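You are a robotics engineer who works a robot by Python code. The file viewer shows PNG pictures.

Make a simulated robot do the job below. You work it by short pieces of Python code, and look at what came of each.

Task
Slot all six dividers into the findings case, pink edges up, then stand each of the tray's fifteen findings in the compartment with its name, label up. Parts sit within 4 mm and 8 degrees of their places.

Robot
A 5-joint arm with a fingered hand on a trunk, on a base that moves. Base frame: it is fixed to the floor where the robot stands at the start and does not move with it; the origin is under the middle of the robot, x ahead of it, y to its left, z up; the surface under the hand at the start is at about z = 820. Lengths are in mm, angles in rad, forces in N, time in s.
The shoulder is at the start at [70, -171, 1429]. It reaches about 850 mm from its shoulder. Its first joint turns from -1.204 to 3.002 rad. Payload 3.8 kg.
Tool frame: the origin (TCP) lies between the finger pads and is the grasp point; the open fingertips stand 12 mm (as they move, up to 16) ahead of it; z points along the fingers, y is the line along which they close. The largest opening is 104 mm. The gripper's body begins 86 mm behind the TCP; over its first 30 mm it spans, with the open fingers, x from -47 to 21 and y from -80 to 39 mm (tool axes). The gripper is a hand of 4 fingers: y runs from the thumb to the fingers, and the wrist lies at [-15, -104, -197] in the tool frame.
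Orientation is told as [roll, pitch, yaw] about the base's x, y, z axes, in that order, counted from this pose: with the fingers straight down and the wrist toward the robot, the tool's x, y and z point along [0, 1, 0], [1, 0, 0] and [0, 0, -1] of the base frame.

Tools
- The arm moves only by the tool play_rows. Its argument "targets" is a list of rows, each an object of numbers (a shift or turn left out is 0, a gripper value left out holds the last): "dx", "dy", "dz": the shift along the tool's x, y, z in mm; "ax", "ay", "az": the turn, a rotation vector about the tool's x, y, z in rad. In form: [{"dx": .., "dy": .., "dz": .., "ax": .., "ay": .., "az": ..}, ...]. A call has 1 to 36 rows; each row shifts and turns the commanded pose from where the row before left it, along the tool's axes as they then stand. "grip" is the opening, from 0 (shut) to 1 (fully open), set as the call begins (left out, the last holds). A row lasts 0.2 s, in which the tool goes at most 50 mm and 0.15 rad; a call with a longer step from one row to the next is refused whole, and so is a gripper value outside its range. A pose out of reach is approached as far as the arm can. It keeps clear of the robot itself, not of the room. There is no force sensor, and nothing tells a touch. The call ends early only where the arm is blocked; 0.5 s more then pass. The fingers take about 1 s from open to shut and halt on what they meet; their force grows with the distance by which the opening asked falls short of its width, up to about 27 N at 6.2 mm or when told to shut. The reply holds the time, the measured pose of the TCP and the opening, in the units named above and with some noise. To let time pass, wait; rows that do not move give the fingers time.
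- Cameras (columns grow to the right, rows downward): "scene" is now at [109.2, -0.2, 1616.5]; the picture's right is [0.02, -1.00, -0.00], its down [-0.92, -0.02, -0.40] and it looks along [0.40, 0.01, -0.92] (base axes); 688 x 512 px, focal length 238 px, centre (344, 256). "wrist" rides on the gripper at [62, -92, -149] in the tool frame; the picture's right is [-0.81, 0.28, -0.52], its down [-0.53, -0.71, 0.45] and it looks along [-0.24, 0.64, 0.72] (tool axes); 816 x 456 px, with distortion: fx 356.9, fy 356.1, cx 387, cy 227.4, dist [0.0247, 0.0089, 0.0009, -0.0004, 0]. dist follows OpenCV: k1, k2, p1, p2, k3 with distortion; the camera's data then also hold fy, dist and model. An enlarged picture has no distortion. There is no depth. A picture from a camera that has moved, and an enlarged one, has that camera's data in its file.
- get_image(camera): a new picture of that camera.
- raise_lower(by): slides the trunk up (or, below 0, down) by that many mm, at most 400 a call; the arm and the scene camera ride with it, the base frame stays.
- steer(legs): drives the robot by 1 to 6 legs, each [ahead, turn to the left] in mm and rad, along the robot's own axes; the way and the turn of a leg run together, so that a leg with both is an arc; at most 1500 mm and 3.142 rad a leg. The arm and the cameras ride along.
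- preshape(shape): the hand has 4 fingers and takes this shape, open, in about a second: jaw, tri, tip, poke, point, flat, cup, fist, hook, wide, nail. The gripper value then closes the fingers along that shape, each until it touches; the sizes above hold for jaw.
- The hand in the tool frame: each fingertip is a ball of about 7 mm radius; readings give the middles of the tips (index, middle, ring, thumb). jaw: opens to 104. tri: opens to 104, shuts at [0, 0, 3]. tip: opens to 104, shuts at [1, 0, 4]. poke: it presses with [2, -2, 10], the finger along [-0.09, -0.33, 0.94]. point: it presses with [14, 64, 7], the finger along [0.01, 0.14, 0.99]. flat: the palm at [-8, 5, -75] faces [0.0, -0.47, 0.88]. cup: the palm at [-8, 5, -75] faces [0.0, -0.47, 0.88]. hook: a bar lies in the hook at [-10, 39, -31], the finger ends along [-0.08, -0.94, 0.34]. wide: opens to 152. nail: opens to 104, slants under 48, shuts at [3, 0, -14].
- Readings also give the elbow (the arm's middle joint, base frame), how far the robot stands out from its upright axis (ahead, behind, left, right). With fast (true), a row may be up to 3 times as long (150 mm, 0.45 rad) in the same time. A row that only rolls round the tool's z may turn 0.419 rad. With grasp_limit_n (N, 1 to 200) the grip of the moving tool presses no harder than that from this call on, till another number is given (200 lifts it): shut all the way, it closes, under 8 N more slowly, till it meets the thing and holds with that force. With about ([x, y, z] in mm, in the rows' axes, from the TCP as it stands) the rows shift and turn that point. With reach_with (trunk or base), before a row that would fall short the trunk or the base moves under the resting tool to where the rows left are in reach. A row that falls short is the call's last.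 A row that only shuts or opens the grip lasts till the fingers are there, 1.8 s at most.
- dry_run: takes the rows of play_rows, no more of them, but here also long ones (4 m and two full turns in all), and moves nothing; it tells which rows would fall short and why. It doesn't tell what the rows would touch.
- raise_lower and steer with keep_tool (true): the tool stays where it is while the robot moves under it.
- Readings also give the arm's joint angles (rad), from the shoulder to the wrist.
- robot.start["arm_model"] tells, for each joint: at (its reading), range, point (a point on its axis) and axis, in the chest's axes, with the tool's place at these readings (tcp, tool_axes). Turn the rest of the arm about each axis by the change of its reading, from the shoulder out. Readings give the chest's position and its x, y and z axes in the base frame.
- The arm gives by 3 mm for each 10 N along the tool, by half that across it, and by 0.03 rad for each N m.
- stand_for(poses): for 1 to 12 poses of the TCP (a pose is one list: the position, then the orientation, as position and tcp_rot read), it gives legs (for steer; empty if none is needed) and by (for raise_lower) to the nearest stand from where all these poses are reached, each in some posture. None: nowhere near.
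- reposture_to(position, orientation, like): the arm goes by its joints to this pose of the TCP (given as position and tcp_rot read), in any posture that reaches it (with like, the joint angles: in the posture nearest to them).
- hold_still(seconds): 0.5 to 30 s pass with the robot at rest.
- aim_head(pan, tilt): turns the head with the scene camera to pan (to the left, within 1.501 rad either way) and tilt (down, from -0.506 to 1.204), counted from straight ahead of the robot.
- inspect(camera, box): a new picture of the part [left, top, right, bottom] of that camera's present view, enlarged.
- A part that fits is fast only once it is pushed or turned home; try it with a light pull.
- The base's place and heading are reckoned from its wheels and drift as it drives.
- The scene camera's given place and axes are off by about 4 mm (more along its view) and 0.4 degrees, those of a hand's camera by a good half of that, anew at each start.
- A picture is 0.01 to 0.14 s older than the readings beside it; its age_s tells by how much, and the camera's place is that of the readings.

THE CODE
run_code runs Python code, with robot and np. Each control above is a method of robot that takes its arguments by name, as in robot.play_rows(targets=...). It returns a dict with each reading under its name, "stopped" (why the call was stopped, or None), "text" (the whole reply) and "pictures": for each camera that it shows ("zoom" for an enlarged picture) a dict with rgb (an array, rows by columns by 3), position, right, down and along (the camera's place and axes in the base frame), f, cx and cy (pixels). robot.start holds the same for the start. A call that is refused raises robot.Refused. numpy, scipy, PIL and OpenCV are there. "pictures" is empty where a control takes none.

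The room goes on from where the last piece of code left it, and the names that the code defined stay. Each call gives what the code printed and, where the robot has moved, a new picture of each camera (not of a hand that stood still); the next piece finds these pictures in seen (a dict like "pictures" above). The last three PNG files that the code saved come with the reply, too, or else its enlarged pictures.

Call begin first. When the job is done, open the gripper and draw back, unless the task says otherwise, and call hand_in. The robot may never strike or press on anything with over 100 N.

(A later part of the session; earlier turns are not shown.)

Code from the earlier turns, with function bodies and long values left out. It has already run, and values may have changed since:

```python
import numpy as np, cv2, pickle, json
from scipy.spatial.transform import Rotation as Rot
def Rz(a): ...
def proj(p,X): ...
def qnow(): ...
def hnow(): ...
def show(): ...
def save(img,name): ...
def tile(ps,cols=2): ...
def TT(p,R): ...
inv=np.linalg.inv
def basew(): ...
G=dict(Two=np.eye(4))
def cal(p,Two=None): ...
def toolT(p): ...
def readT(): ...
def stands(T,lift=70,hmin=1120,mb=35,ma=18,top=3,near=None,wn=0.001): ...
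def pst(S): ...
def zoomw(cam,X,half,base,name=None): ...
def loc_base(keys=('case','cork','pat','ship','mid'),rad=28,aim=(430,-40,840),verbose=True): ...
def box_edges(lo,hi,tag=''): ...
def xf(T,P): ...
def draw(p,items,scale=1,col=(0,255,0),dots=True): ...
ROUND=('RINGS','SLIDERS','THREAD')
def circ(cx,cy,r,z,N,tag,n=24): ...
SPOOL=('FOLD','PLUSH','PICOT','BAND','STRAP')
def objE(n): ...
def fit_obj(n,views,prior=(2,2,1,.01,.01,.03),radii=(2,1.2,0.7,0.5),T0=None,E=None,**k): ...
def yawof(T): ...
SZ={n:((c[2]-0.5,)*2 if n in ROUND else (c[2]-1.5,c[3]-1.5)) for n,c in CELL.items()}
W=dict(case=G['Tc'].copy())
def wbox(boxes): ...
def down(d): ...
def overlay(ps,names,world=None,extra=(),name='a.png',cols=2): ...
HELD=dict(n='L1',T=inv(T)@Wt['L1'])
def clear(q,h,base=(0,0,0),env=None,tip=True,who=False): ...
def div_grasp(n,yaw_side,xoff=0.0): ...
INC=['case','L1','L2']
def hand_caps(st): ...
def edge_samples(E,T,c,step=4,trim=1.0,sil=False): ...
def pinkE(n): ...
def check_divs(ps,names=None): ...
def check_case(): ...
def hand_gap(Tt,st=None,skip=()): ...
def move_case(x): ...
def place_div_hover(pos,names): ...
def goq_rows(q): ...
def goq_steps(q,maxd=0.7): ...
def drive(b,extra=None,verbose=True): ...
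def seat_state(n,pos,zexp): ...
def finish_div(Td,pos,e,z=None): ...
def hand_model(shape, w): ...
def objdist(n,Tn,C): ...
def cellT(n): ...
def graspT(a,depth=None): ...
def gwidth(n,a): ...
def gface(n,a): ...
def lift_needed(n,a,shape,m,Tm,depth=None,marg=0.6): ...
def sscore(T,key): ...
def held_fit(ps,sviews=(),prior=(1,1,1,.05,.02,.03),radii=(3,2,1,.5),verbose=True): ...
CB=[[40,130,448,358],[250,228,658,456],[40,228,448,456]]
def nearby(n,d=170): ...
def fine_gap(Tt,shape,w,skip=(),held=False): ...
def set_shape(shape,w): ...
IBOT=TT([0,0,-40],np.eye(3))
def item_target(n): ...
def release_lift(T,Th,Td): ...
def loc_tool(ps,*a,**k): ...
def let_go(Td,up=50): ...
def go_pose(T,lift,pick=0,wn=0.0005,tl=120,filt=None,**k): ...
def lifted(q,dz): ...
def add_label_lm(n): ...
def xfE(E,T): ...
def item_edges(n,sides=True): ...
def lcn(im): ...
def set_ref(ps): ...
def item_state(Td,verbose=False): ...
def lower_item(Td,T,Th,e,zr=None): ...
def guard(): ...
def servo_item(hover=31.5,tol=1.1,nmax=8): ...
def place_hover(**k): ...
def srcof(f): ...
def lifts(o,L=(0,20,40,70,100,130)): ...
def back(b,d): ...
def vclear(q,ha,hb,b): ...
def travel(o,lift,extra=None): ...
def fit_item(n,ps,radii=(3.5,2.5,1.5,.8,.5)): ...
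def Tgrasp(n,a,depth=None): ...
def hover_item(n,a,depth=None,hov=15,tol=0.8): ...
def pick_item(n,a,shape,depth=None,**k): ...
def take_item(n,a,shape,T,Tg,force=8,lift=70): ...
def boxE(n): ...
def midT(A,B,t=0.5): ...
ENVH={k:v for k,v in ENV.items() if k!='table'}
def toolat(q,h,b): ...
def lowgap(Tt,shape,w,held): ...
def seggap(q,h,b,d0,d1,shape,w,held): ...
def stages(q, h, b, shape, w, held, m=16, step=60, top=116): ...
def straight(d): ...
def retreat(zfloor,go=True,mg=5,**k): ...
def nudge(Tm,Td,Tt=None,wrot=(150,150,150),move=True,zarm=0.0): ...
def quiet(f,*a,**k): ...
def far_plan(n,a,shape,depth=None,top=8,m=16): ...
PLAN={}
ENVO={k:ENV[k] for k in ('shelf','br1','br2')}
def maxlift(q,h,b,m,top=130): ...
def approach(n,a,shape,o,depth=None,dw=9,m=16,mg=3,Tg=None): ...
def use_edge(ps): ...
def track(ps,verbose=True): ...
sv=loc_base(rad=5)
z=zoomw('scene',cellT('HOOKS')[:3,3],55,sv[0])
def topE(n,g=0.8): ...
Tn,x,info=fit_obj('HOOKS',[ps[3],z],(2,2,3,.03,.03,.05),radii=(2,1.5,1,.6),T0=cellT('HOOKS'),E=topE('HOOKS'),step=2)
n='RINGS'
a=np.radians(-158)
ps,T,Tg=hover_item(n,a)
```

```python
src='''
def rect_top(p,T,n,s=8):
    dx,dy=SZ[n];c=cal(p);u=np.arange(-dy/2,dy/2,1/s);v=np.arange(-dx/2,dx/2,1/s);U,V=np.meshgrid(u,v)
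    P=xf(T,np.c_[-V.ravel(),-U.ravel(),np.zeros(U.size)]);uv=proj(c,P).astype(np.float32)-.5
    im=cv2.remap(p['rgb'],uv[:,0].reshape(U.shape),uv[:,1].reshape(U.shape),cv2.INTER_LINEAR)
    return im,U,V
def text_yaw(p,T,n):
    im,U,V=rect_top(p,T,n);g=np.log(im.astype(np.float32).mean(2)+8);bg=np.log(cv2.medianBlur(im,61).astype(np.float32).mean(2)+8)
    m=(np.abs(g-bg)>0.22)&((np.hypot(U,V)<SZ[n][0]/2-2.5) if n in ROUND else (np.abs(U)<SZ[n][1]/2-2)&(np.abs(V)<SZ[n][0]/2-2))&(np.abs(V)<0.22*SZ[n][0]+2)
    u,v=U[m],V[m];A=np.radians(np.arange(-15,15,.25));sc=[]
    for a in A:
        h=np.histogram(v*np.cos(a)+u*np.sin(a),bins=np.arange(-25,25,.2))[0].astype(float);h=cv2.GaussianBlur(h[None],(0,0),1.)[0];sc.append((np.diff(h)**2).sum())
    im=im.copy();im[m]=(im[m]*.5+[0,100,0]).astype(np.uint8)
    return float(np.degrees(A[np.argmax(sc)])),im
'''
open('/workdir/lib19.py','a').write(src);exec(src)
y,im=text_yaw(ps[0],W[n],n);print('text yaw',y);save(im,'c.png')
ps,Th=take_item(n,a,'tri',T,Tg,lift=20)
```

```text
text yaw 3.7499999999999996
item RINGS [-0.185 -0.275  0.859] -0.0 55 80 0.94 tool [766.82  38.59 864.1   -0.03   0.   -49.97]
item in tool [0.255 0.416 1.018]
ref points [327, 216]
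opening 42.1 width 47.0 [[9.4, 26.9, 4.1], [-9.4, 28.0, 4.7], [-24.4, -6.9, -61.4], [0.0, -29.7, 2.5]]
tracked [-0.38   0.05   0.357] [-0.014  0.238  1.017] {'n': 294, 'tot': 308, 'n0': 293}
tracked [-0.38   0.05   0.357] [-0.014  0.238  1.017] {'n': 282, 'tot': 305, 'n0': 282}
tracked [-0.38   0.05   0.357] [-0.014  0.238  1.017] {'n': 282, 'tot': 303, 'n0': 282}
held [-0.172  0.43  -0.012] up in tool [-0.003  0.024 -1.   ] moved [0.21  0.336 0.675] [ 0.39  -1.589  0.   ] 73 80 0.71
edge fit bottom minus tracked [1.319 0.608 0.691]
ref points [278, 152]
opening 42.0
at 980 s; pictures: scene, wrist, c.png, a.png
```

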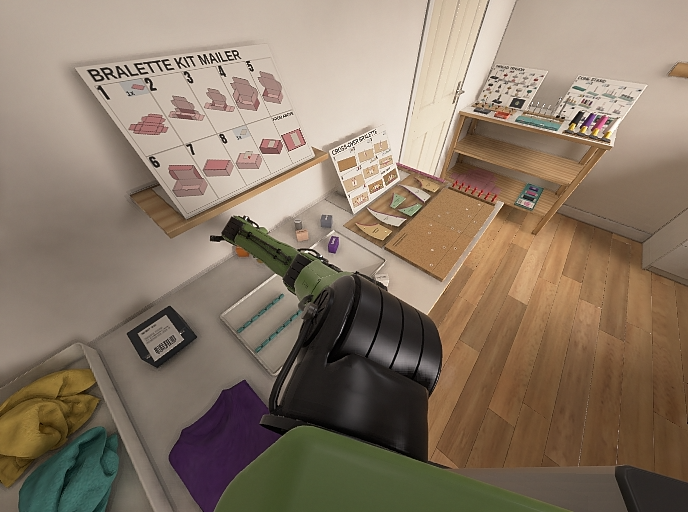

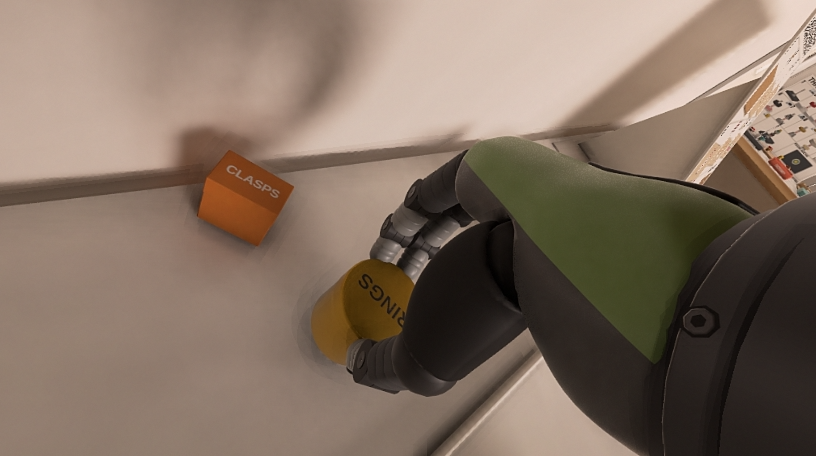

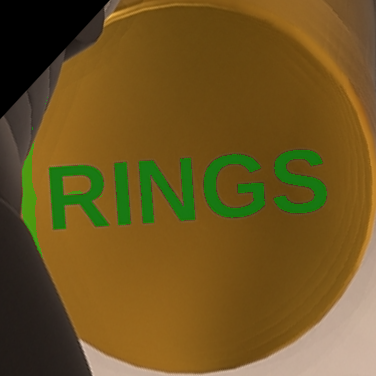

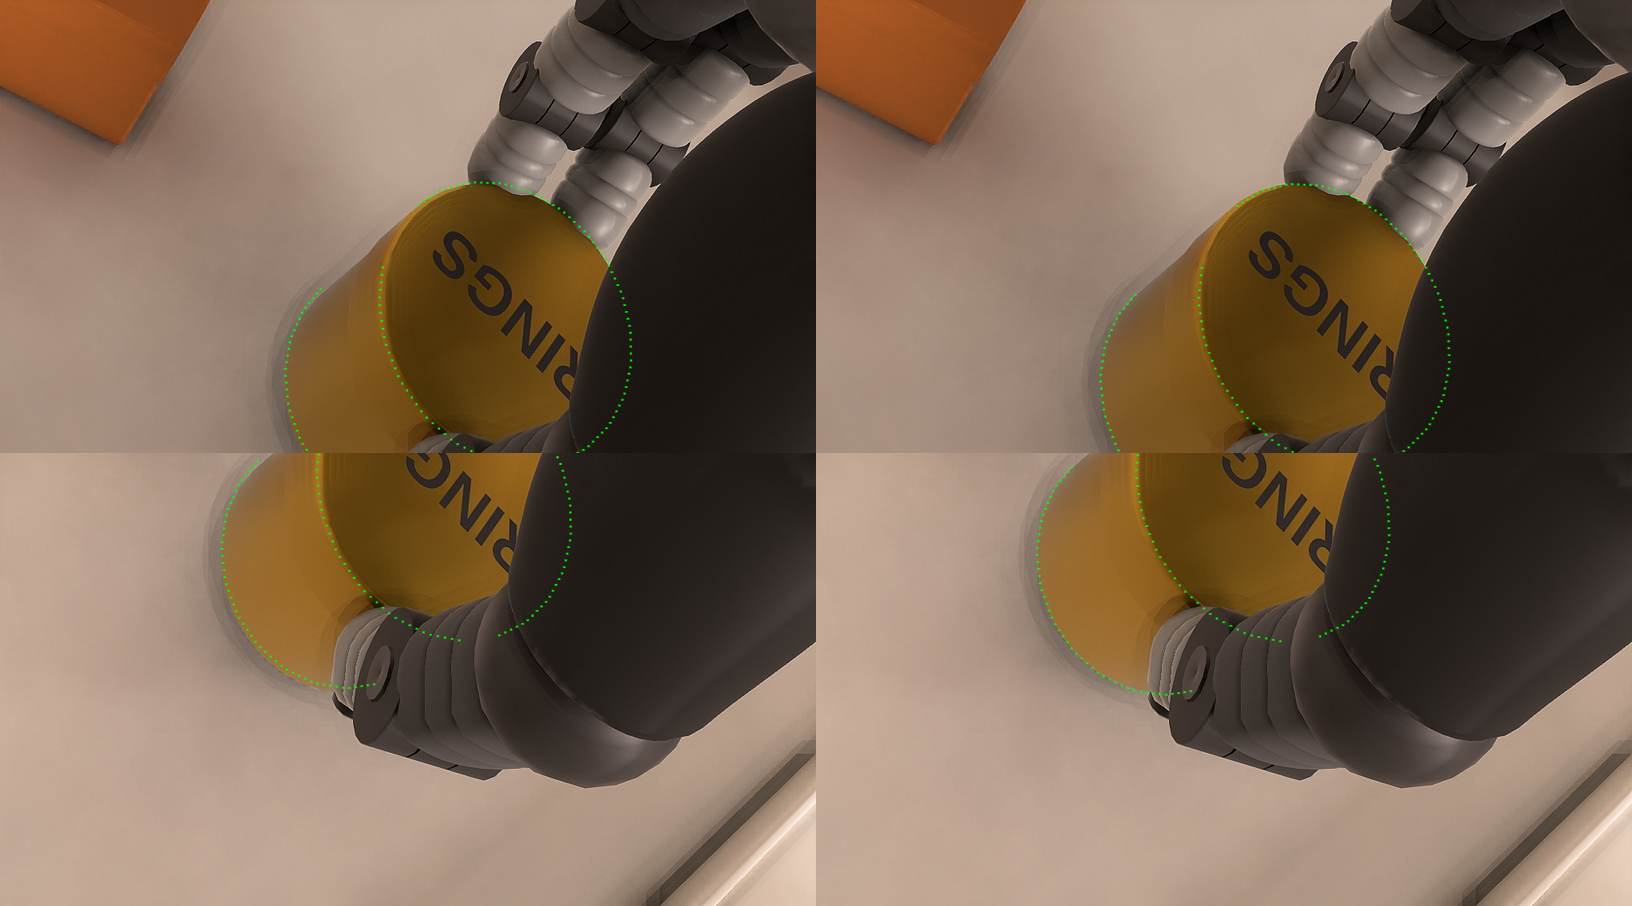

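```python
HELD['T']=HELD['T']@TT([0,0,0],Rz(np.radians(3.75)));HELD['a']=np.radians(-162.8);set_ref(ps)
print(text_yaw(ps[0],toolT(ps[0])@HELD['T'],n)[0])
retreat(822.3,m=15,mg=4);straight(-60)
S=stands(cellT(n)@graspT(HELD['a']),125,near=basew(),top=5,wn=0.0005);pst(S)
```

```text
ref points [278, 152]
0.0
  lift 22 from 0 to 60 ((21.0, 'table'), (16.195290156783585, 'shelf', 11)) base 138
  lift 24 from 60 to 120 ((9.2, 'tray'), (22.077234775113183, 'shelf', 11)) base 184
  lift 90 from 120 to 180 ((44.5, 'SNAPS'), (31.497464417471456, 'shelf', 16)) base 211
  lift 116 from 180 to 180 ((70.4, 'SNAPS'), (54.35371273705974, 'shelf', 16)) base 211
  b [-270.  367.] 18 q [ 0.92  0.44  0.32 -1.89  2.7 ] h 1331 score 1.86 arm 140 base 94 self 189 room 1.1 dh 27 dq 0.12
  b [-155.  -76.] 18 q [ 0.94 -0.32  0.32 -1.91 -2.82] h 1335 score 1.80 arm 140 base 315 self 123 room 1.0 dh 26 dq 0.10
at 989 s; pictures: scene, wrist
```

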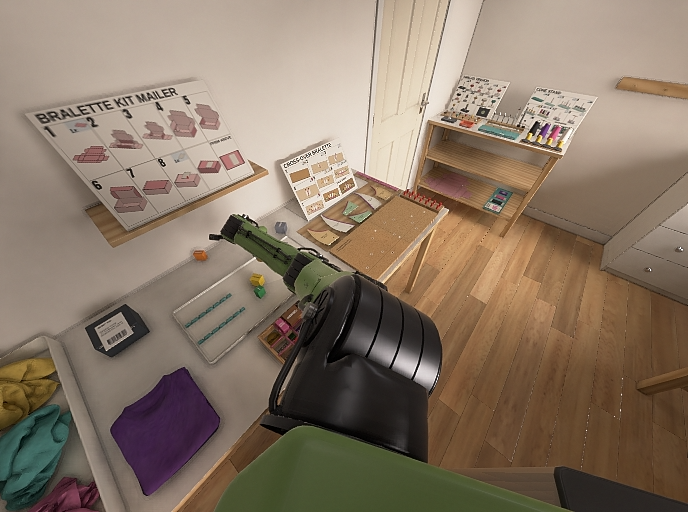

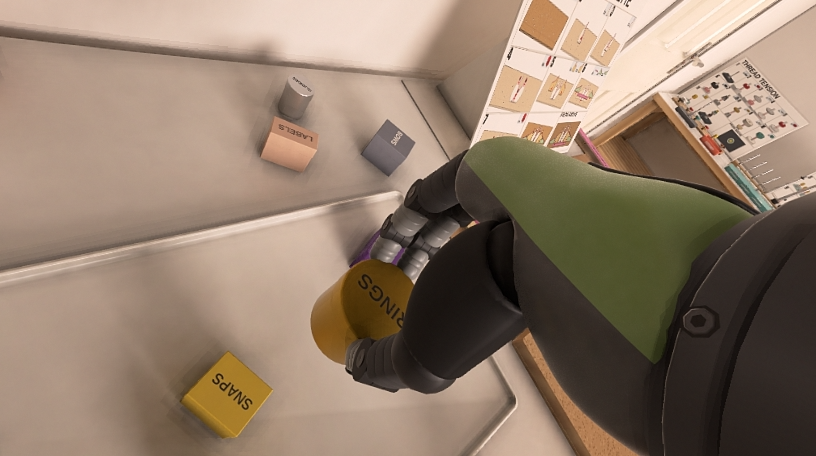

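```python
Td,ps,T,Th,e=place_hover();show()
overlay([ps[2],ps[3]],[],extra=[(item_edges(n),Th)])
```

```text
b [-270.  367.] 18 q [ 0.92  0.44  0.32 -1.89  2.7 ] h 1331 score 1.86 arm 140 base 94 self 189 room 1.1 dh 27 dq 0.12
refused at [ 0.919  0.438  0.323 -1.885  2.7  ] -> rows
rows joint error [-0.008 -0.002  0.014 -0.003  0.004]
legs [[0.0, -0.767], [-283.737, 0.0], [0.0, 0.615], [200.0, 0.0]]
base [-281.822  365.132    0.321] wanted [-269.966  366.501    0.315]
loc {'BOWS': 2, 'cork': 25, 'BAND': 2, 'ship': 3, 'PICOT': 2, 'CLASPS': 1, 'pat': 2} rms 0.10 dn [-0.     0.    -0.001  0.044  0.083 -0.096] base [-270.608  364.236    0.317]
track [ 0.248 -0.085 -0.597] [-0.733 -2.237 -0.301] {'n': 253, 'tot': 273, 'n0': 52}
ik q [ 0.934  0.447  0.364 -1.977  2.672] h 1310.7 ep [-0.292  0.121  0.   ] er [ 0.744 -0.239  0.187] clear (152.63602698215715, 'cloth', 12)
track [ 0.226 -0.078 -0.639] [-0.918 -2.043 -0.292] {'n': 253, 'tot': 276, 'n0': 59}
ERR bottom [-1.552  0.067 54.541] max xy [1.558 0.067] rot [ 0.292 -0.014 -0.019] cam 1484
nudge ep [  1.686  -0.037 -54.537] ew [-0.292  0.014  0.019] dq [-0.004  0.001  0.022 -0.016  0.002] arm dz 3.8 left [-0.123  0.136  0.049]
track [ 0.131  0.111 -0.588] [-0.705 -1.886  0.226] {'n': 245, 'tot': 274, 'n0': 82}
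ERR bottom [-0.471  1.479 31.266] max xy [0.538 1.479] rot [ 0.546 -0.151  0.454] cam 1272
nudge ep [  0.577  -1.469 -31.265] ew [-0.546  0.151 -0.454] dq [-0.003  0.003  0.018 -0.018  0.009] arm dz 4.1 left [-0.117  0.13   0.041]
track [ 0.175  0.104 -0.526] [-0.765 -2.104  0.282] {'n': 247, 'tot': 276, 'n0': 78}
ERR bottom [ 0.859 -0.382 30.612] max xy [0.859 0.382] rot [-0.132 -0.385  0.002] cam 1218
t 1011.4 p [299.1, 83.8, 901.8] rpy [-0.017, -0.028, -2.836] open 40.6 q [ 0.929  0.45   0.398 -2.002  2.683] h 1338.0 base [-281.7, 369.7, 0.303]
at 1011 s; pictures: scene, wrist, a.png
```

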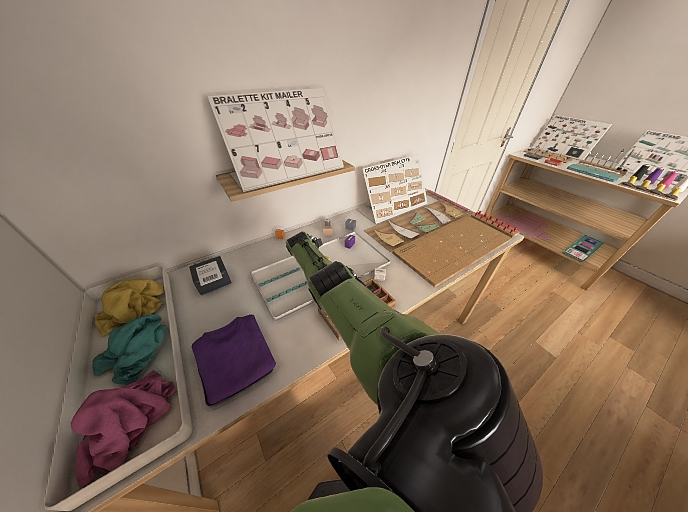

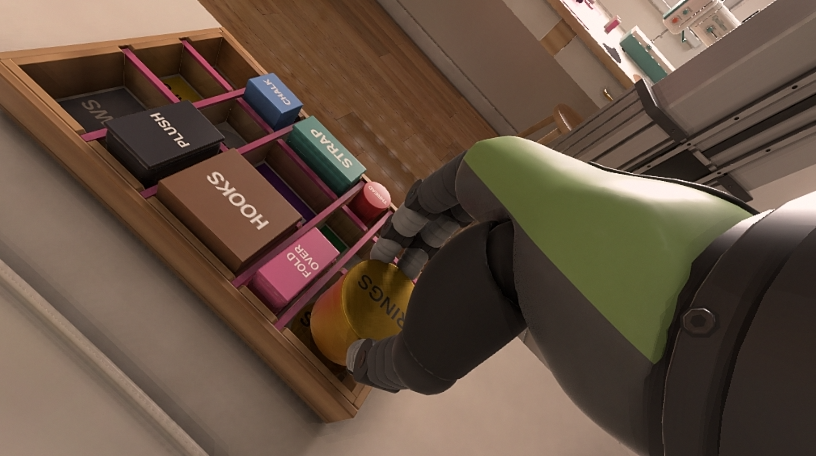

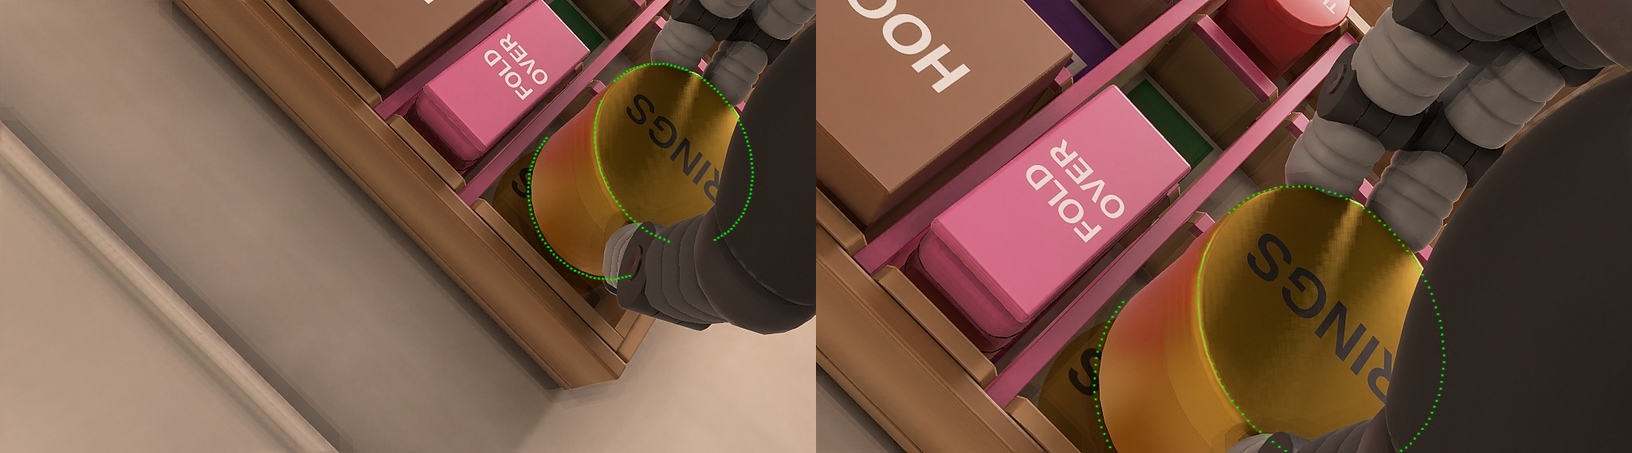

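```python
s=open('/workdir/lib19.py').read();i=s.rindex('def track');j=s.index('\ndef ',i);t=s[i:j]
t=t.replace("n1,n0=cnt(s.x),cnt(np.zeros(6));x=np.zeros(6) if n0>=0.85*n1 else s.x","E4=np.eye(6)[:,[0,1,2,5]];x4=E4@least_squares(lambda y:f(E4@y),np.zeros(4),x_scale=pr@E4,loss='cauchy').x\n    n1,n0,n4=cnt(s.x),cnt(np.zeros(6)),cnt(x4);x=np.zeros(6) if n0>=0.85*n1 else (x4 if n4>=0.85*n1 else s.x)").replace("n0=n0)","n0=n0,n4=n4)")
open('/workdir/lib19.py','a').write('\n'+t+'\n');exec(t)
Th=track(ps[3:]);H1=HELD['T'].copy();Te=held_fit(ps[3:]);He=HELD['T'].copy();HELD['T']=H1
z=wbox([[285,240,465,380]])
for p in z:p['dn']=G['lastdn']
save(tile([draw(z[0],[(item_edges(n),Th)]),draw(z[0],[(item_edges(n),Te)])]),'a.png')
for X in (Th,Te): print((inv(Td)@X@IBOT)[:3,3],np.degrees(Rot.from_matrix((inv(Td)@X)[:3,:3]).as_rotvec()))
print(srcof(nudge)[:100])
```

```text
track [ 0.175  0.104 -0.526] [-0.765 -2.104  0.282] {'n': 247, 'tot': 276, 'n0': 78, 'n4': 207}
held [-0.302  0.321  0.426] up in tool [-0.013  0.025 -1.   ] moved [0.024 0.208 0.425] [0.38  1.101 0.   ] 79 83 0.53
[ 0.859 -0.382 -9.388] [-0.132 -0.385  0.002]
[ 0.112  0.092 -8.962] [0.248 0.715 0.002]
nudge: <no source <string>>
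at 1011 s; pictures: a.png
```

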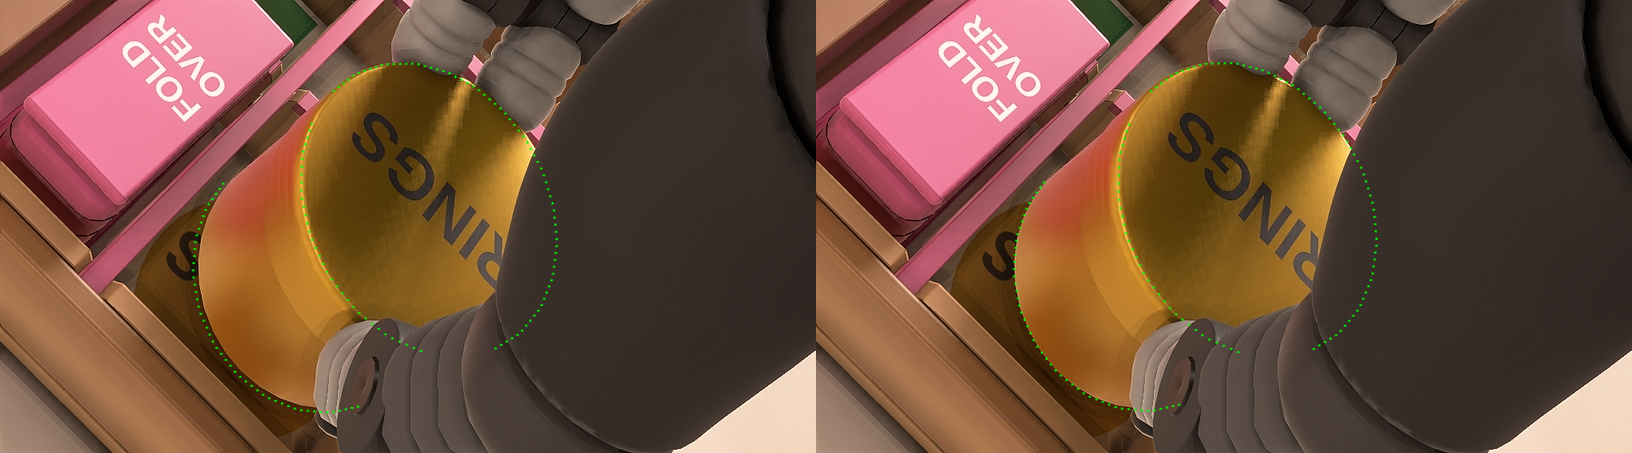

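```python
HELD['T']=He;set_ref(ps[3:]);ps,T,Th,e,rot=item_state(Td)
ok,ps=lower_item(Td,T,Th,e);print(ok)
if ok:
    ps=let_go(Td)
    ps=wbox(CB+[[120,150,400,400]]);T=loc_tool(ps,[m for m in INC if m!='HOOKS']);G['viewA']=ps
    for m in ('HOOKS','FOLD','PLUSH','STRAP','RINGS'):
        Tn,x,info=fit_obj(m,ps,(2,2,.01,.001,.001,.05),radii=(2.5,1.5,1,.6),T0=cellT(m),E=topE(m),step=2);print(m,x[:3],np.degrees(x[3:]),info['n'],info['tot'],info['rms'])
    save(draw(ps[3],[(topE(m),cellT(m)) for m in ('HOOKS','FOLD','PLUSH','STRAP','RINGS')]),'b.png')
else: save(tile([ps[2],ps[3]]),'a.png')
```

```text
ref points [437, 297]
track [0. 0. 0.] [0. 0. 0.] {'n': 372, 'tot': 372, 'n0': 372, 'n4': 372}
ERR bottom [ 0.129  0.091 31.078] max xy [0.459 0.091] rot [0.245 0.727 0.004] cam 1240
release height 1.0
track [ 0.028 -0.325 -0.24 ] [ 0.     0.    -1.338] {'n': 330, 'tot': 371, 'n0': 98, 'n4': 330}
ERR bottom [-0.377 -0.543 21.085] max xy [0.377 0.702] rot [ 0.34   0.753 -1.387] cam 1120
track [-0.056 -0.146 -0.236] [ 0.     0.    -0.745] {'n': 360, 'tot': 372, 'n0': 144, 'n4': 359}
ERR bottom [-0.471 -0.454  6.454] max xy [0.471 0.554] rot [ 0.215  0.638 -0.722] cam 888
True
RINGS in its cell: off [-0.399 -0.602 -1.004] [0.158 0.099 0.   ] 195 197
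tool [ 312.65   86.66  990.09   -0.94   -1.84 -161.79] dn [-0.38   0.874  0.469  4.019  0.864  0.292] 2826 3429 0.92
HOOKS [ 0.082 -1.337 -0.001] [-0.002 -0.058  0.201] 228 229 0.8791635575094963
FOLD [-1.109 -0.211 -0.   ] [-0.    -0.005 -1.508] 183 183 0.2494761248173913
PLUSH [-0.17   0.681  0.   ] [-0.014  0.001 -0.58 ] 164 168 0.6126997055934863
STRAP [-0.456  1.138  0.   ] [-0.002  0.016  1.152] 145 147 0.8070063230923905
RINGS [ 0.854 -0.52   0.   ] [-0.003  0.021  0.163] 185 188 0.687027792992049
at 1018 s; pictures: scene, wrist, a.png, b.png
```

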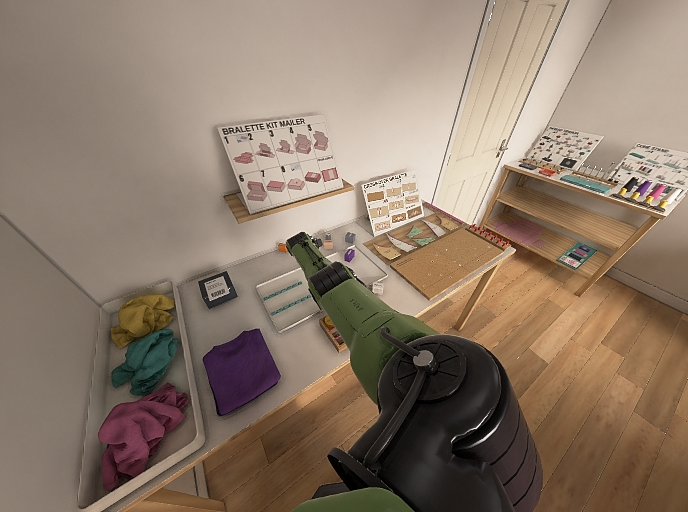

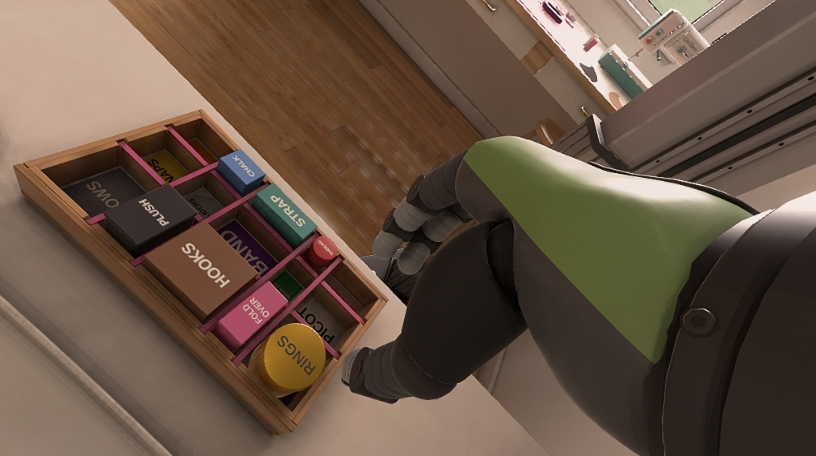

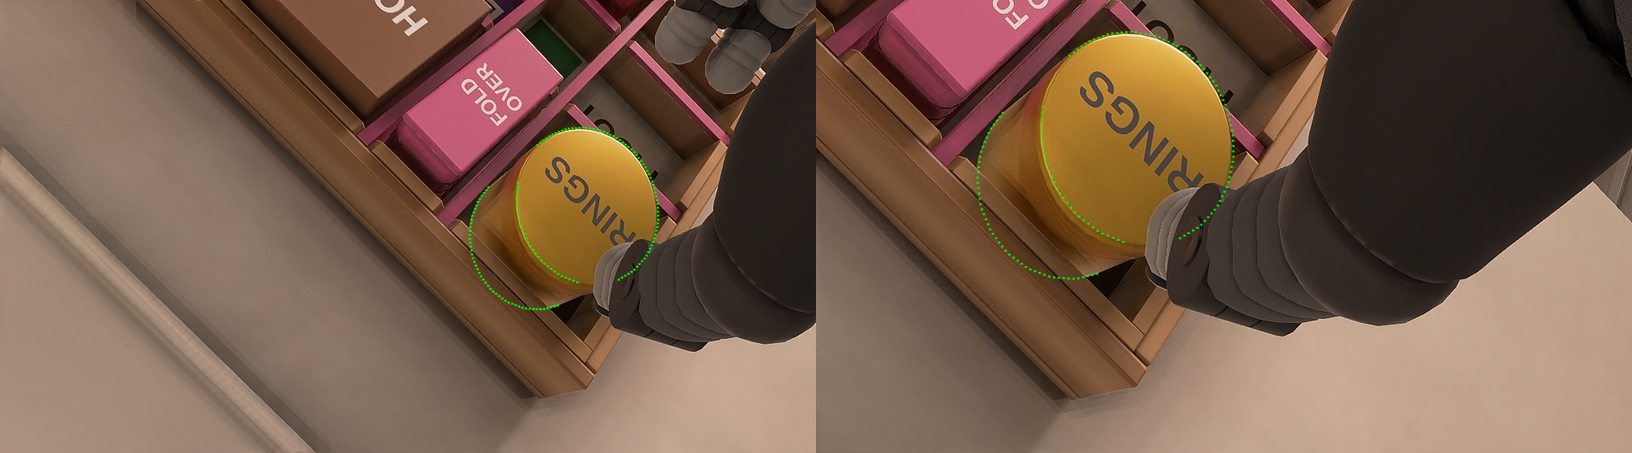

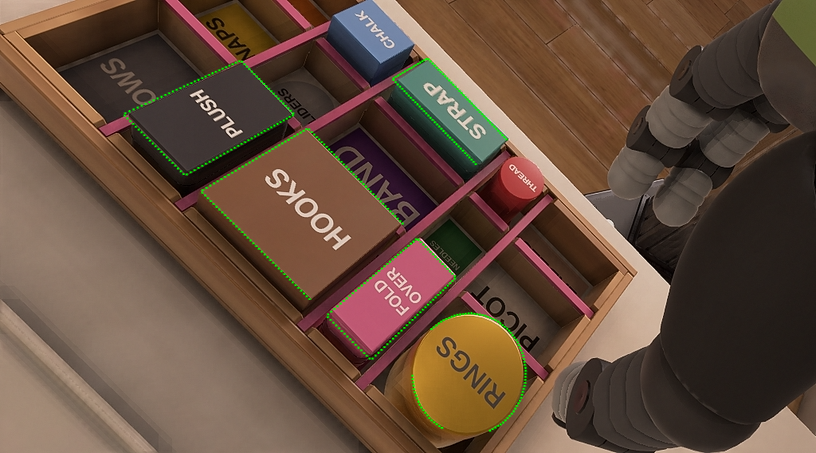

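```python
for m,xy in (('HOOKS',(0.4,-0.9,0.3)),('FOLD',(-0.8,-0.8,-1.5))): W[m]=cellT(m)@TT([xy[0],xy[1],0],Rz(np.radians(xy[2])))
n='BOWS'
for a in (np.pi,):
    print(n,fine_gap(Tgrasp(n,a),'tri',gwidth(n,a)+9),fine_gap(cellT(n)@graspT(a),'tri',gwidth(n,a)+4.5,skip=[n]));PLAN[n]=far_plan(n,a,'tri',top=6,m=25)
    pst(stands(cellT(n)@graspT(a),125,top=3))
o=PLAN[n][0];stages(o['q'],o['h'],o['b'],'tri',56,False,m=25)
```

```text
BOWS [(3.9, 'BOWS'), (57.9, 'SLIDERS'), (72.8, 'LABELS')] [(0.1, 'case'), (2.3, 'L1'), (8.9, 'S1')]
  b [ -12. -131.] 49 q [-0.96  1.67  1.11  0.31  1.88] h 1251 score 2.56 arm 54 base 95 self 163 room 14.1 dh 12 dq 0.05
     stages [116] in (103.7, 'BOWS') out (110.9, 'LABELS') base 95
  b [ -31. -229.] 60 q [-0.98  1.62  1.1   0.21  1.98] h 1270 score 2.54 arm 54 base 95 self 160 room 13.8 dh 11 dq 0.04
     stages [116] in (103.7, 'BOWS') out (110.9, 'LABELS') base 95
  b [ -35. -344.] 67 q [-1.05  1.7   1.16  0.08  2.17] h 1268 score 2.52 arm 54 base 89 self 165 room 9.6 dh 10 dq 0.04
     stages [116] in (103.7, 'BOWS') out (110.9, 'LABELS') base 89
  b [ -61. -410.] 85 q [-1.05  1.42  0.83  0.24  2.18] h 1290 score 2.46 arm 54 base 92 self 144 room 6.1 dh 13 dq 0.05
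     stages [116] in (103.7, 'BOWS') out (110.9, 'LABELS') base 92
  b [ 7. -1.] 42 q [-0.94  1.64  0.9   0.58  1.76] h 1223 score 2.44 arm 48 base 89 self 162 room 9.0 dh 16 dq 0.05
     stages [116] in (103.7, 'BOWS') out (110.9, 'LABELS') base 89
  b [ -59. -273.] 83 q [-0.92  1.21  0.58  0.49  1.9 ] h 1311 score 2.44 arm 54 base 90 self 127 room 7.0 dh 16 dq 0.06
     stages [116] in (103.7, 'BOWS') out (110.9, 'LABELS') base 90
  b [-143.  374.] 1 q [ 0.92  0.51  0.31 -1.87  2.63] h 1321 score 2.01 arm 140 base 110 self 190 room 1.3 dh 27 dq 0.11
  b [-178. -120.] 1 q [ 0.94 -0.32  0.32 -1.91 -2.83] h 1335 score 1.97 arm 140 base 382 self 123 room 1.0 dh 26 dq 0.10
  b [-198.  225.] 2 q [ 0.95  0.26  0.32 -1.91  2.89] h 1339 score 1.85 arm 140 base 257 self 177 room 0.8 dh 26 dq 0.14
  lift 116 from 0 to 0 ((103.7, 'BOWS'), (27.94890314513752, 'shelf', 16)) base 95
at 1018 s; pictures: none, as the robot has not moved
```

```python
a=np.pi;PLAN[n]=far_plan(n,a,'tri',top=1,m=40)
approach(n,a,'tri',PLAN[n][0],m=40)
dz=readT()[2,3]-Tgrasp(n,a)[2,3]
if dz>36: down(dz-35)
ps,T,Tg=hover_item(n,a)
print(fine_gap(Tg,'tri',gwidth(n,a)+9),clear(qnow(),hnow(),basew(),ENVH,who=True))
```

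```text
b [ -12. -131.] 49 q [-0.96  1.67  1.11  0.31  1.88] h 1251 score 2.56 arm 54 base 95 self 163 room 14.1 dh 12 dq 0.05
     stages [60, 116] in (46.4, 'BOWS') out (47.1, 'tray') base 135
legs [[0.0, 1.206], [-845.792, 0.0], [0.0, -0.662], [300.0, 0.0]]
base [-126.17  -257.894    0.854] wanted [-116.693 -252.396    0.861]
loc {'cork': 7, 'SNAPS': 1, 'BAND': 1, 'ship': 3, 'PICOT': 1, 'CLASPS': 1, 'LABELS': 1, 'SLIDERS': 1, 'pat': 2} rms 0.15 dn [ 0.    -0.003 -0.012  0.096 -0.03   0.026] base [-122.524 -250.098    0.852]
D 168.3301192290628 q [-0.955  1.668  1.1    0.32   1.872] h 1249.855892427438 [-0.  0.  0.] [-0. -0.  0.] base clear 95.0816597136194
  lift 60 from 0 to 60 ((46.4, 'BOWS'), (27.44197447490245, 'poster2', 12)) base 136
  lift 116 from 60 to 60 ((102.4, 'BOWS'), (41.85753278799622, 'poster2', 12)) base 136
loc {'SNAPS': 1, 'BAND': 1, 'ship': 3, 'CLASPS': 1, 'LABELS': 1, 'SLIDERS': 1} rms 0.15 dn [-0.001  0.013  0.049  0.012  0.046 -0.034] base [ -15.244 -127.214    0.853]
arrived [ -0.848  -3.925 -61.09 ] shelf 43.22305360201568
item BOWS [ 2.392 -0.958  1.678] -0.27 140 166 0.94 tool [ 734.67 -293.76  895.63   -0.11    0.04   34.52]
nudge ep [  1.028   4.324 -32.947] ew [-0.041  0.114  0.408] dq [-0.001  0.008  0.009 -0.012  0.015] arm dz 1.0 left [ 0.002 -0.002  0.003]
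item BOWS [ 0.492 -0.672  1.938] 0.18 116 141 0.4 tool [ 735.78 -288.68  878.26   -0.04    0.1    33.83]
nudge ep [ -0.864  -0.47  -15.314] ew [-0.097  0.036 -0.46 ] dq [ 0.004 -0.005 -0.001  0.006 -0.012] arm dz -0.3 left [-0.002  0.001 -0.002]
item BOWS [-1.73  -0.842  1.617] -0.52 101 141 0.91 tool [ 735.08 -287.7   879.      0.49   -0.21   34.51]
[(3.9, 'BOWS'), (58.2, 'SLIDERS'), (71.2, 'LABELS')] (8.709104067525438, 'cork', 21)
at 1050 s; pictures: scene, wrist, b.png
```

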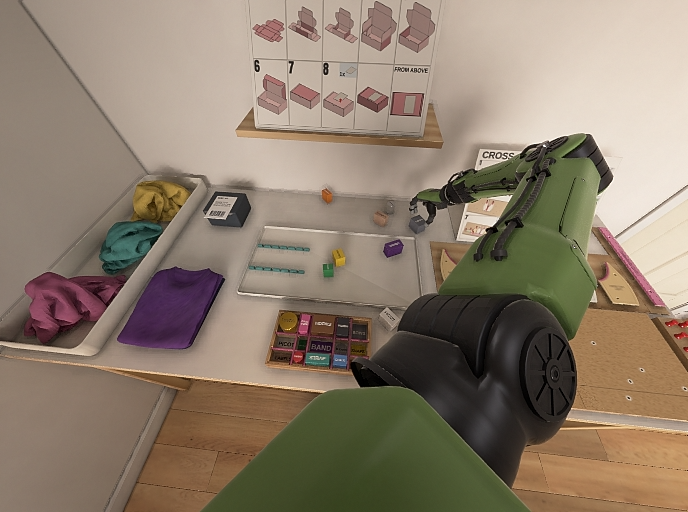

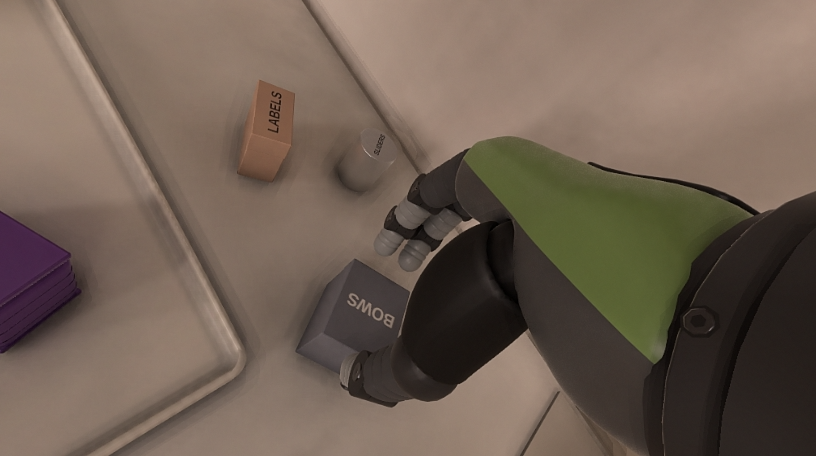

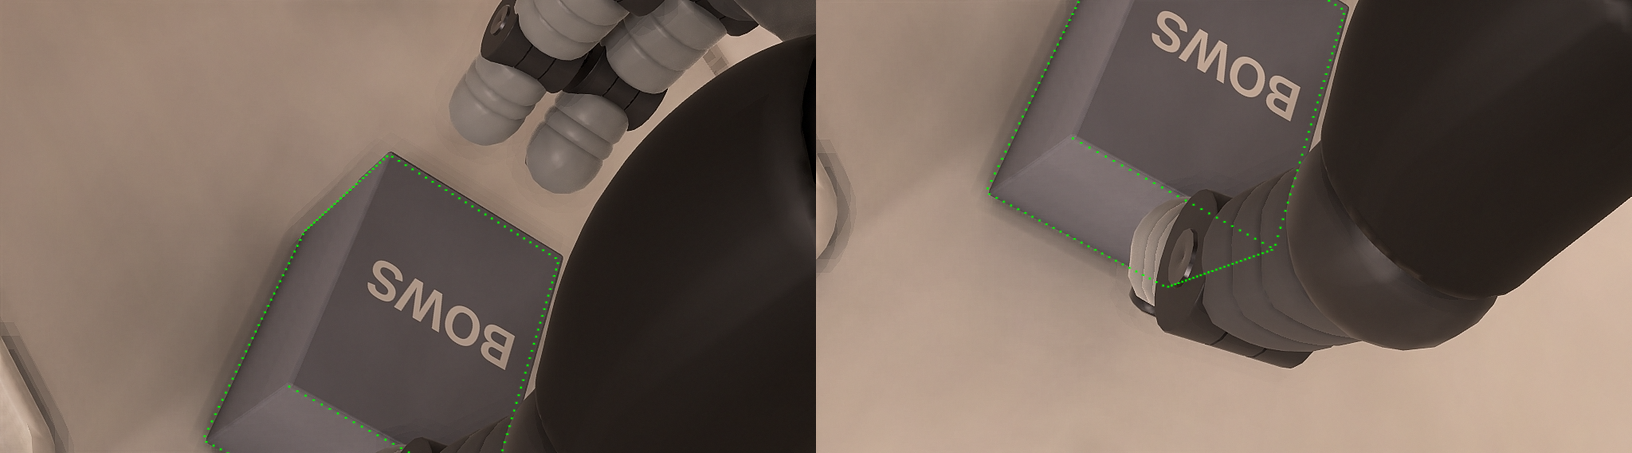

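```python
src='''
GT=[1.0,0.0]
_ie=item_edges
def item_edges(n,sides=True):
    if n in ROUND or n in SPOOL: return _ie(n,sides)
    dx,dy=SZ[n];gt,gb=GT;o=[]
    for P0,P1,N,_ in box_edges([-(dx+gt)/2,-(dy+gt)/2,-40],[(dx+gt)/2,(dy+gt)/2,0]):
        if P0[2]==0 and P1[2]==0: o.append((P0,P1,N,'top'))
    if sides:
        for P0,P1,N,_ in box_edges([-(dx+gb)/2,-(dy+gb)/2,-40],[(dx+gb)/2,(dy+gb)/2,-12]):
            if P0[2]==-40 and P1[2]==-40: o.append((P0,P1,N,'bot'))
            elif P0[2]!=P1[2]: o.append((P0,P1,N,'side'))
    return o
'''
exec(src);print(srcof(objE),SPOOL,ROUND)
for gt in (0.5,1,1.5,2):
  for gb in (-0.5,0,0.5):
    GT[:]=[gt,gb];Tn,x,info=fit_obj(n,ps,(3,3,2,1e-4,1e-4,.03),radii=(2,1.2,.8,.5),step=2,E=item_edges(n));print(gt,gb,x[:3],info['n'],info['tot'],round(info['rms'],2))
```

```text
objE: <no source <string>> ('FOLD', 'PLUSH', 'PICOT', 'BAND', 'STRAP') ('RINGS', 'SLIDERS', 'THREAD')
0.5 -0.5 [ 0.89  -0.454  2.354] 135 139 0.7
0.5 0 [ 0.348 -0.077  1.596] 126 138 0.54
0.5 0.5 [-0.13   0.292  0.887] 121 138 0.18
1 -0.5 [ 0.659 -0.325  1.632] 122 122 0.38
1 0 [0.131 0.051 0.888] 118 128 0.69
1 0.5 [-0.465  0.454  0.059] 119 136 0.53
1.5 -0.5 [ 0.387 -0.186  0.87 ] 123 123 0.3
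1.5 0 [-0.14   0.206  0.097] 120 120 0.6
1.5 0.5 [-0.544  0.567 -0.444] 93 117 0.46
2 -0.5 [ 0.109 -0.046  0.097] 122 122 0.27
2 0 [-0.416  0.359 -0.692] 121 121 0.53
2 0.5 [-0.708  0.694 -1.022] 109 119 0.86
at 1050 s; pictures: none, as the robot has not moved
```

```python
GT[:]=[1.9,-0.5];open('/workdir/lib19.py','a').write(src.replace('GT=[1.0,0.0]','GT=[1.9,-0.5]'))
print([len(objE(n)),len(item_edges(n))],objE(n)[0][:2],item_edges(n)[0][:2])
ps,T,Tg=hover_item(n,a)
ps,Th=take_item(n,a,'tri',T,Tg,lift=55)
```

```text
[12, 12] (array([-24.45, -20.45,   0.  ]), array([ 24.45, -20.45,   0.  ])) (array([-24.45, -20.45,   0.  ]), array([ 24.45, -20.45,   0.  ]))
item BOWS [ 0.148 -0.064  0.219] 0.63 124 124 0.27 tool [ 735.08 -287.7   879.      0.49   -0.21   34.51]
item BOWS [ 0.753  1.459 -0.247] -0.04 98 103 0.28 tool [ 735.24 -289.13  875.65    0.25   -0.21   34.4 ]
item BOWS [ 0.337 -0.558 -0.05 ] 0.11 83 83 0.37 tool [ 735.58 -288.48  860.59    0.38   -0.14   34.54]
item in tool [ 0.172  0.212 -1.368]
ref points [259, 216]
opening 42.7 width 47.0 [[8.5, 27.7, 4.3], [-8.5, 28.5, 4.5], [-25.2, -6.2, -64.8], [0.2, -30.3, 3.3]]
tracked [1.711 0.623 0.718] [-0.     0.     0.773] {'n': 218, 'tot': 232, 'n0': 218, 'n4': 218}
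tracked [1.711 0.623 0.718] [-0.     0.     0.773] {'n': 219, 'tot': 233, 'n0': 194, 'n4': 219}
tracked [2.042 0.011 1.006] [-0.     0.    -0.142] {'n': 221, 'tot': 234, 'n0': 221, 'n4': 219}
held [-0.206  0.039 -1.23 ] up in tool [ 0.023  0.052 -0.998] moved [-1.871  0.361 -1.146] [ 0.939 -2.863 -0.561] 90 92 0.51
edge fit bottom minus tracked [ 0.13   1.007 -1.091]
ref points [234, 177]
opening 42.8
at 1056 s; pictures: scene, wrist, b.png, a.png
```

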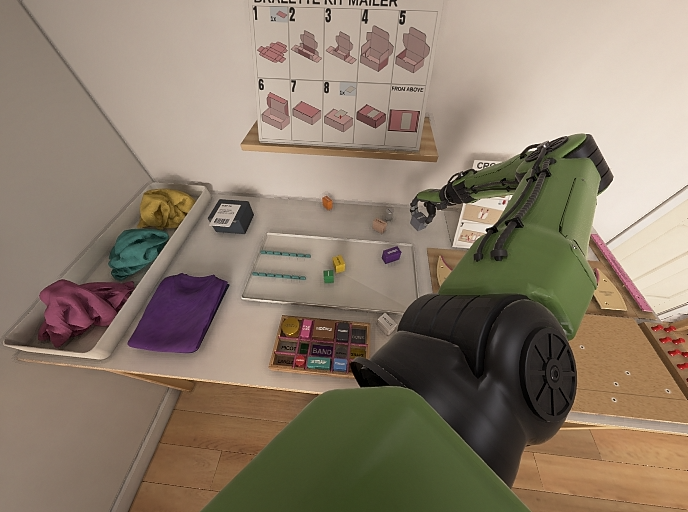

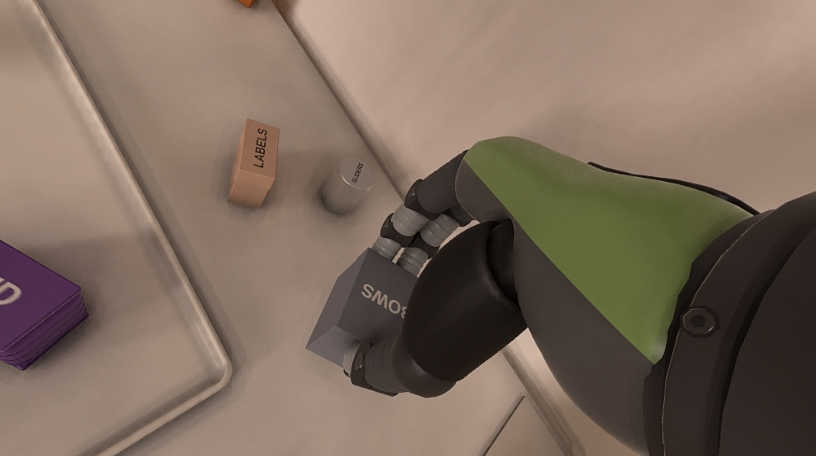

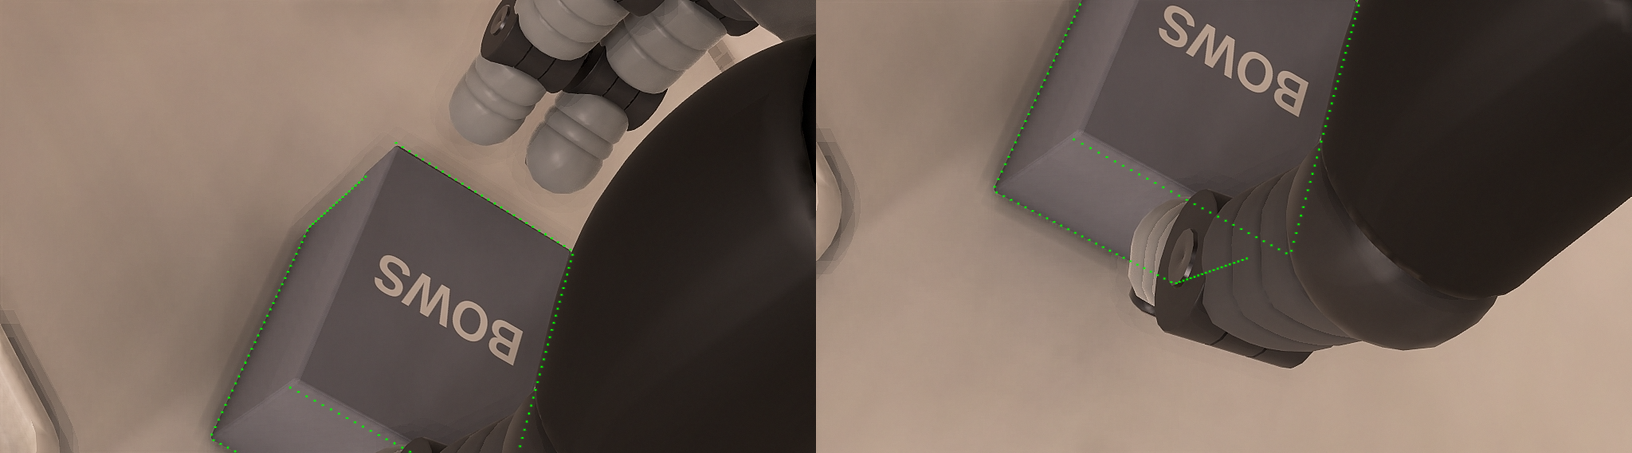

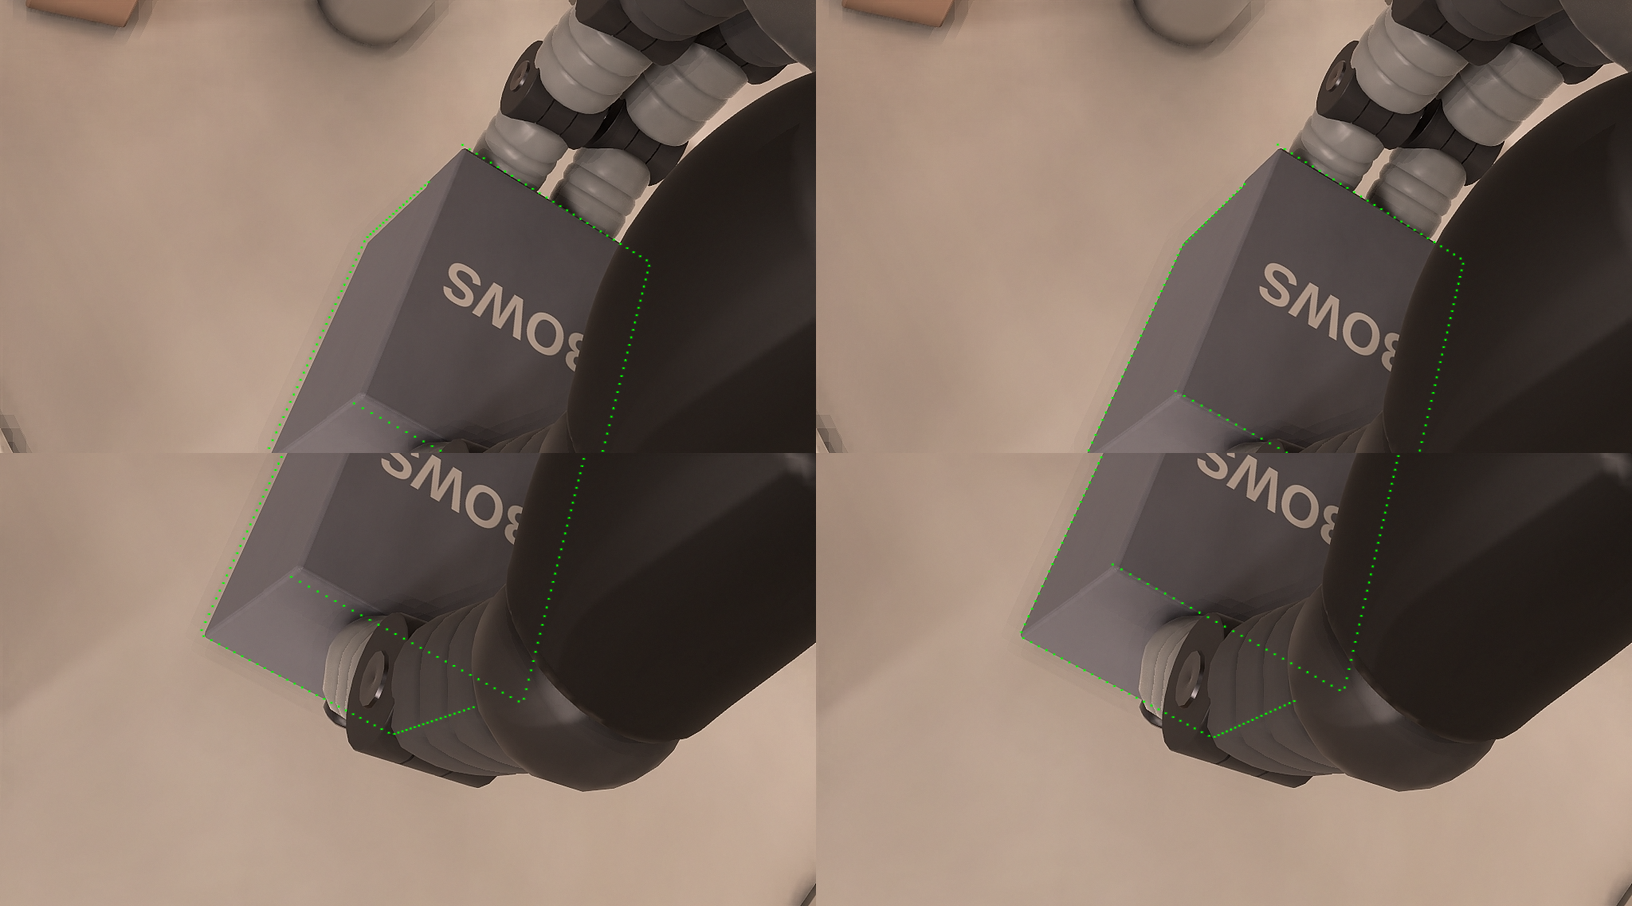

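```python
retreat(822.3,m=35);straight(-100)
Td,ps,T,Th,e=place_hover();show()
def cmp_fit(ps,Th,box=(275,230,465,385)):
    n=HELD['n'];Td=cellT(n);H1=HELD['T'].copy();Te=held_fit(ps[3:],radii=(2,1.2,.8,.5));G['He']=HELD['T'].copy();HELD['T']=H1
    z=wbox([list(box)])
    for p in z:p['dn']=G['lastdn']
    save(tile([draw(z[0],[(item_edges(n),Th)]),draw(z[0],[(item_edges(n),Te)])]),'a.png')
    for X in (Th,Te): print((inv(Td)@X@IBOT)[:3,3],np.degrees(Rot.from_matrix((inv(Td)@X)[:3,:3]).as_rotvec()))
cmp_fit(ps,Th)
```

```text
lift 74 from 0 to 60 ((60.4, 'tray'), (25.379338513199837, 'cork', 28)) base 139
  lift 116 from 60 to 60 ((102.1, 'tray'), (44.334758652821876, 'poster2', 12)) base 139
  b [-178. -120.] 1 q [ 0.94 -0.32  0.32 -1.91 -2.83] h 1335 score 1.78 arm 140 base 382 self 123 room 1.0 dh 26 dq 0.10
legs [[0.0, -1.536], [-552.18, 0.0], [0.0, 0.983]]
base [-561.474  104.907    0.274] wanted [-550.   100.     0.3]
refused at [-0.318  1.004  0.844 -0.425  0.307] -> rows
rows joint error [-0.014  0.005  0.016 -0.006  0.016]
refused at [ 0.313  0.34   0.583 -1.167 -1.259] -> rows
rows joint error [ 0.008 -0.    -0.019  0.012  0.001]
refused at [ 0.944 -0.323  0.321 -1.91  -2.826] -> rows
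rows joint error [-0.003  0.004 -0.003  0.008 -0.005]
legs [[0.0, -0.802], [444.434, 0.0], [0.0, 0.539]]
base [-163.534 -118.422    0.038] wanted [-178.135 -119.973    0.011]
loc {'cork': 5, 'ship': 3, 'CLASPS': 1, 'SLIDERS': 1, 'pat': 5} rms 0.15 dn [-0.001  0.024  0.084  0.052  0.06  -0.049] base [-156.908 -115.475    0.031]
track [-1.603  2.674 -3.361] [ 0.     0.    -0.673] {'n': 161, 'tot': 182, 'n0': 16, 'n4': 153}
Traceback (most recent call last):
  File "code147", line 2, in <module>
    Td,ps,T,Th,e=place_hover();show()
                 ~~~~~~~~~~~^^
RuntimeError: track doubtful {'n': 161, 'tot': 182, 'n0': 16, 'n4': 153} [-1.603  2.674 -3.361]
at 1098 s; pictures: scene, wrist, 2234_zoom.png, 2235_zoom.png, 2236_zoom.png
```

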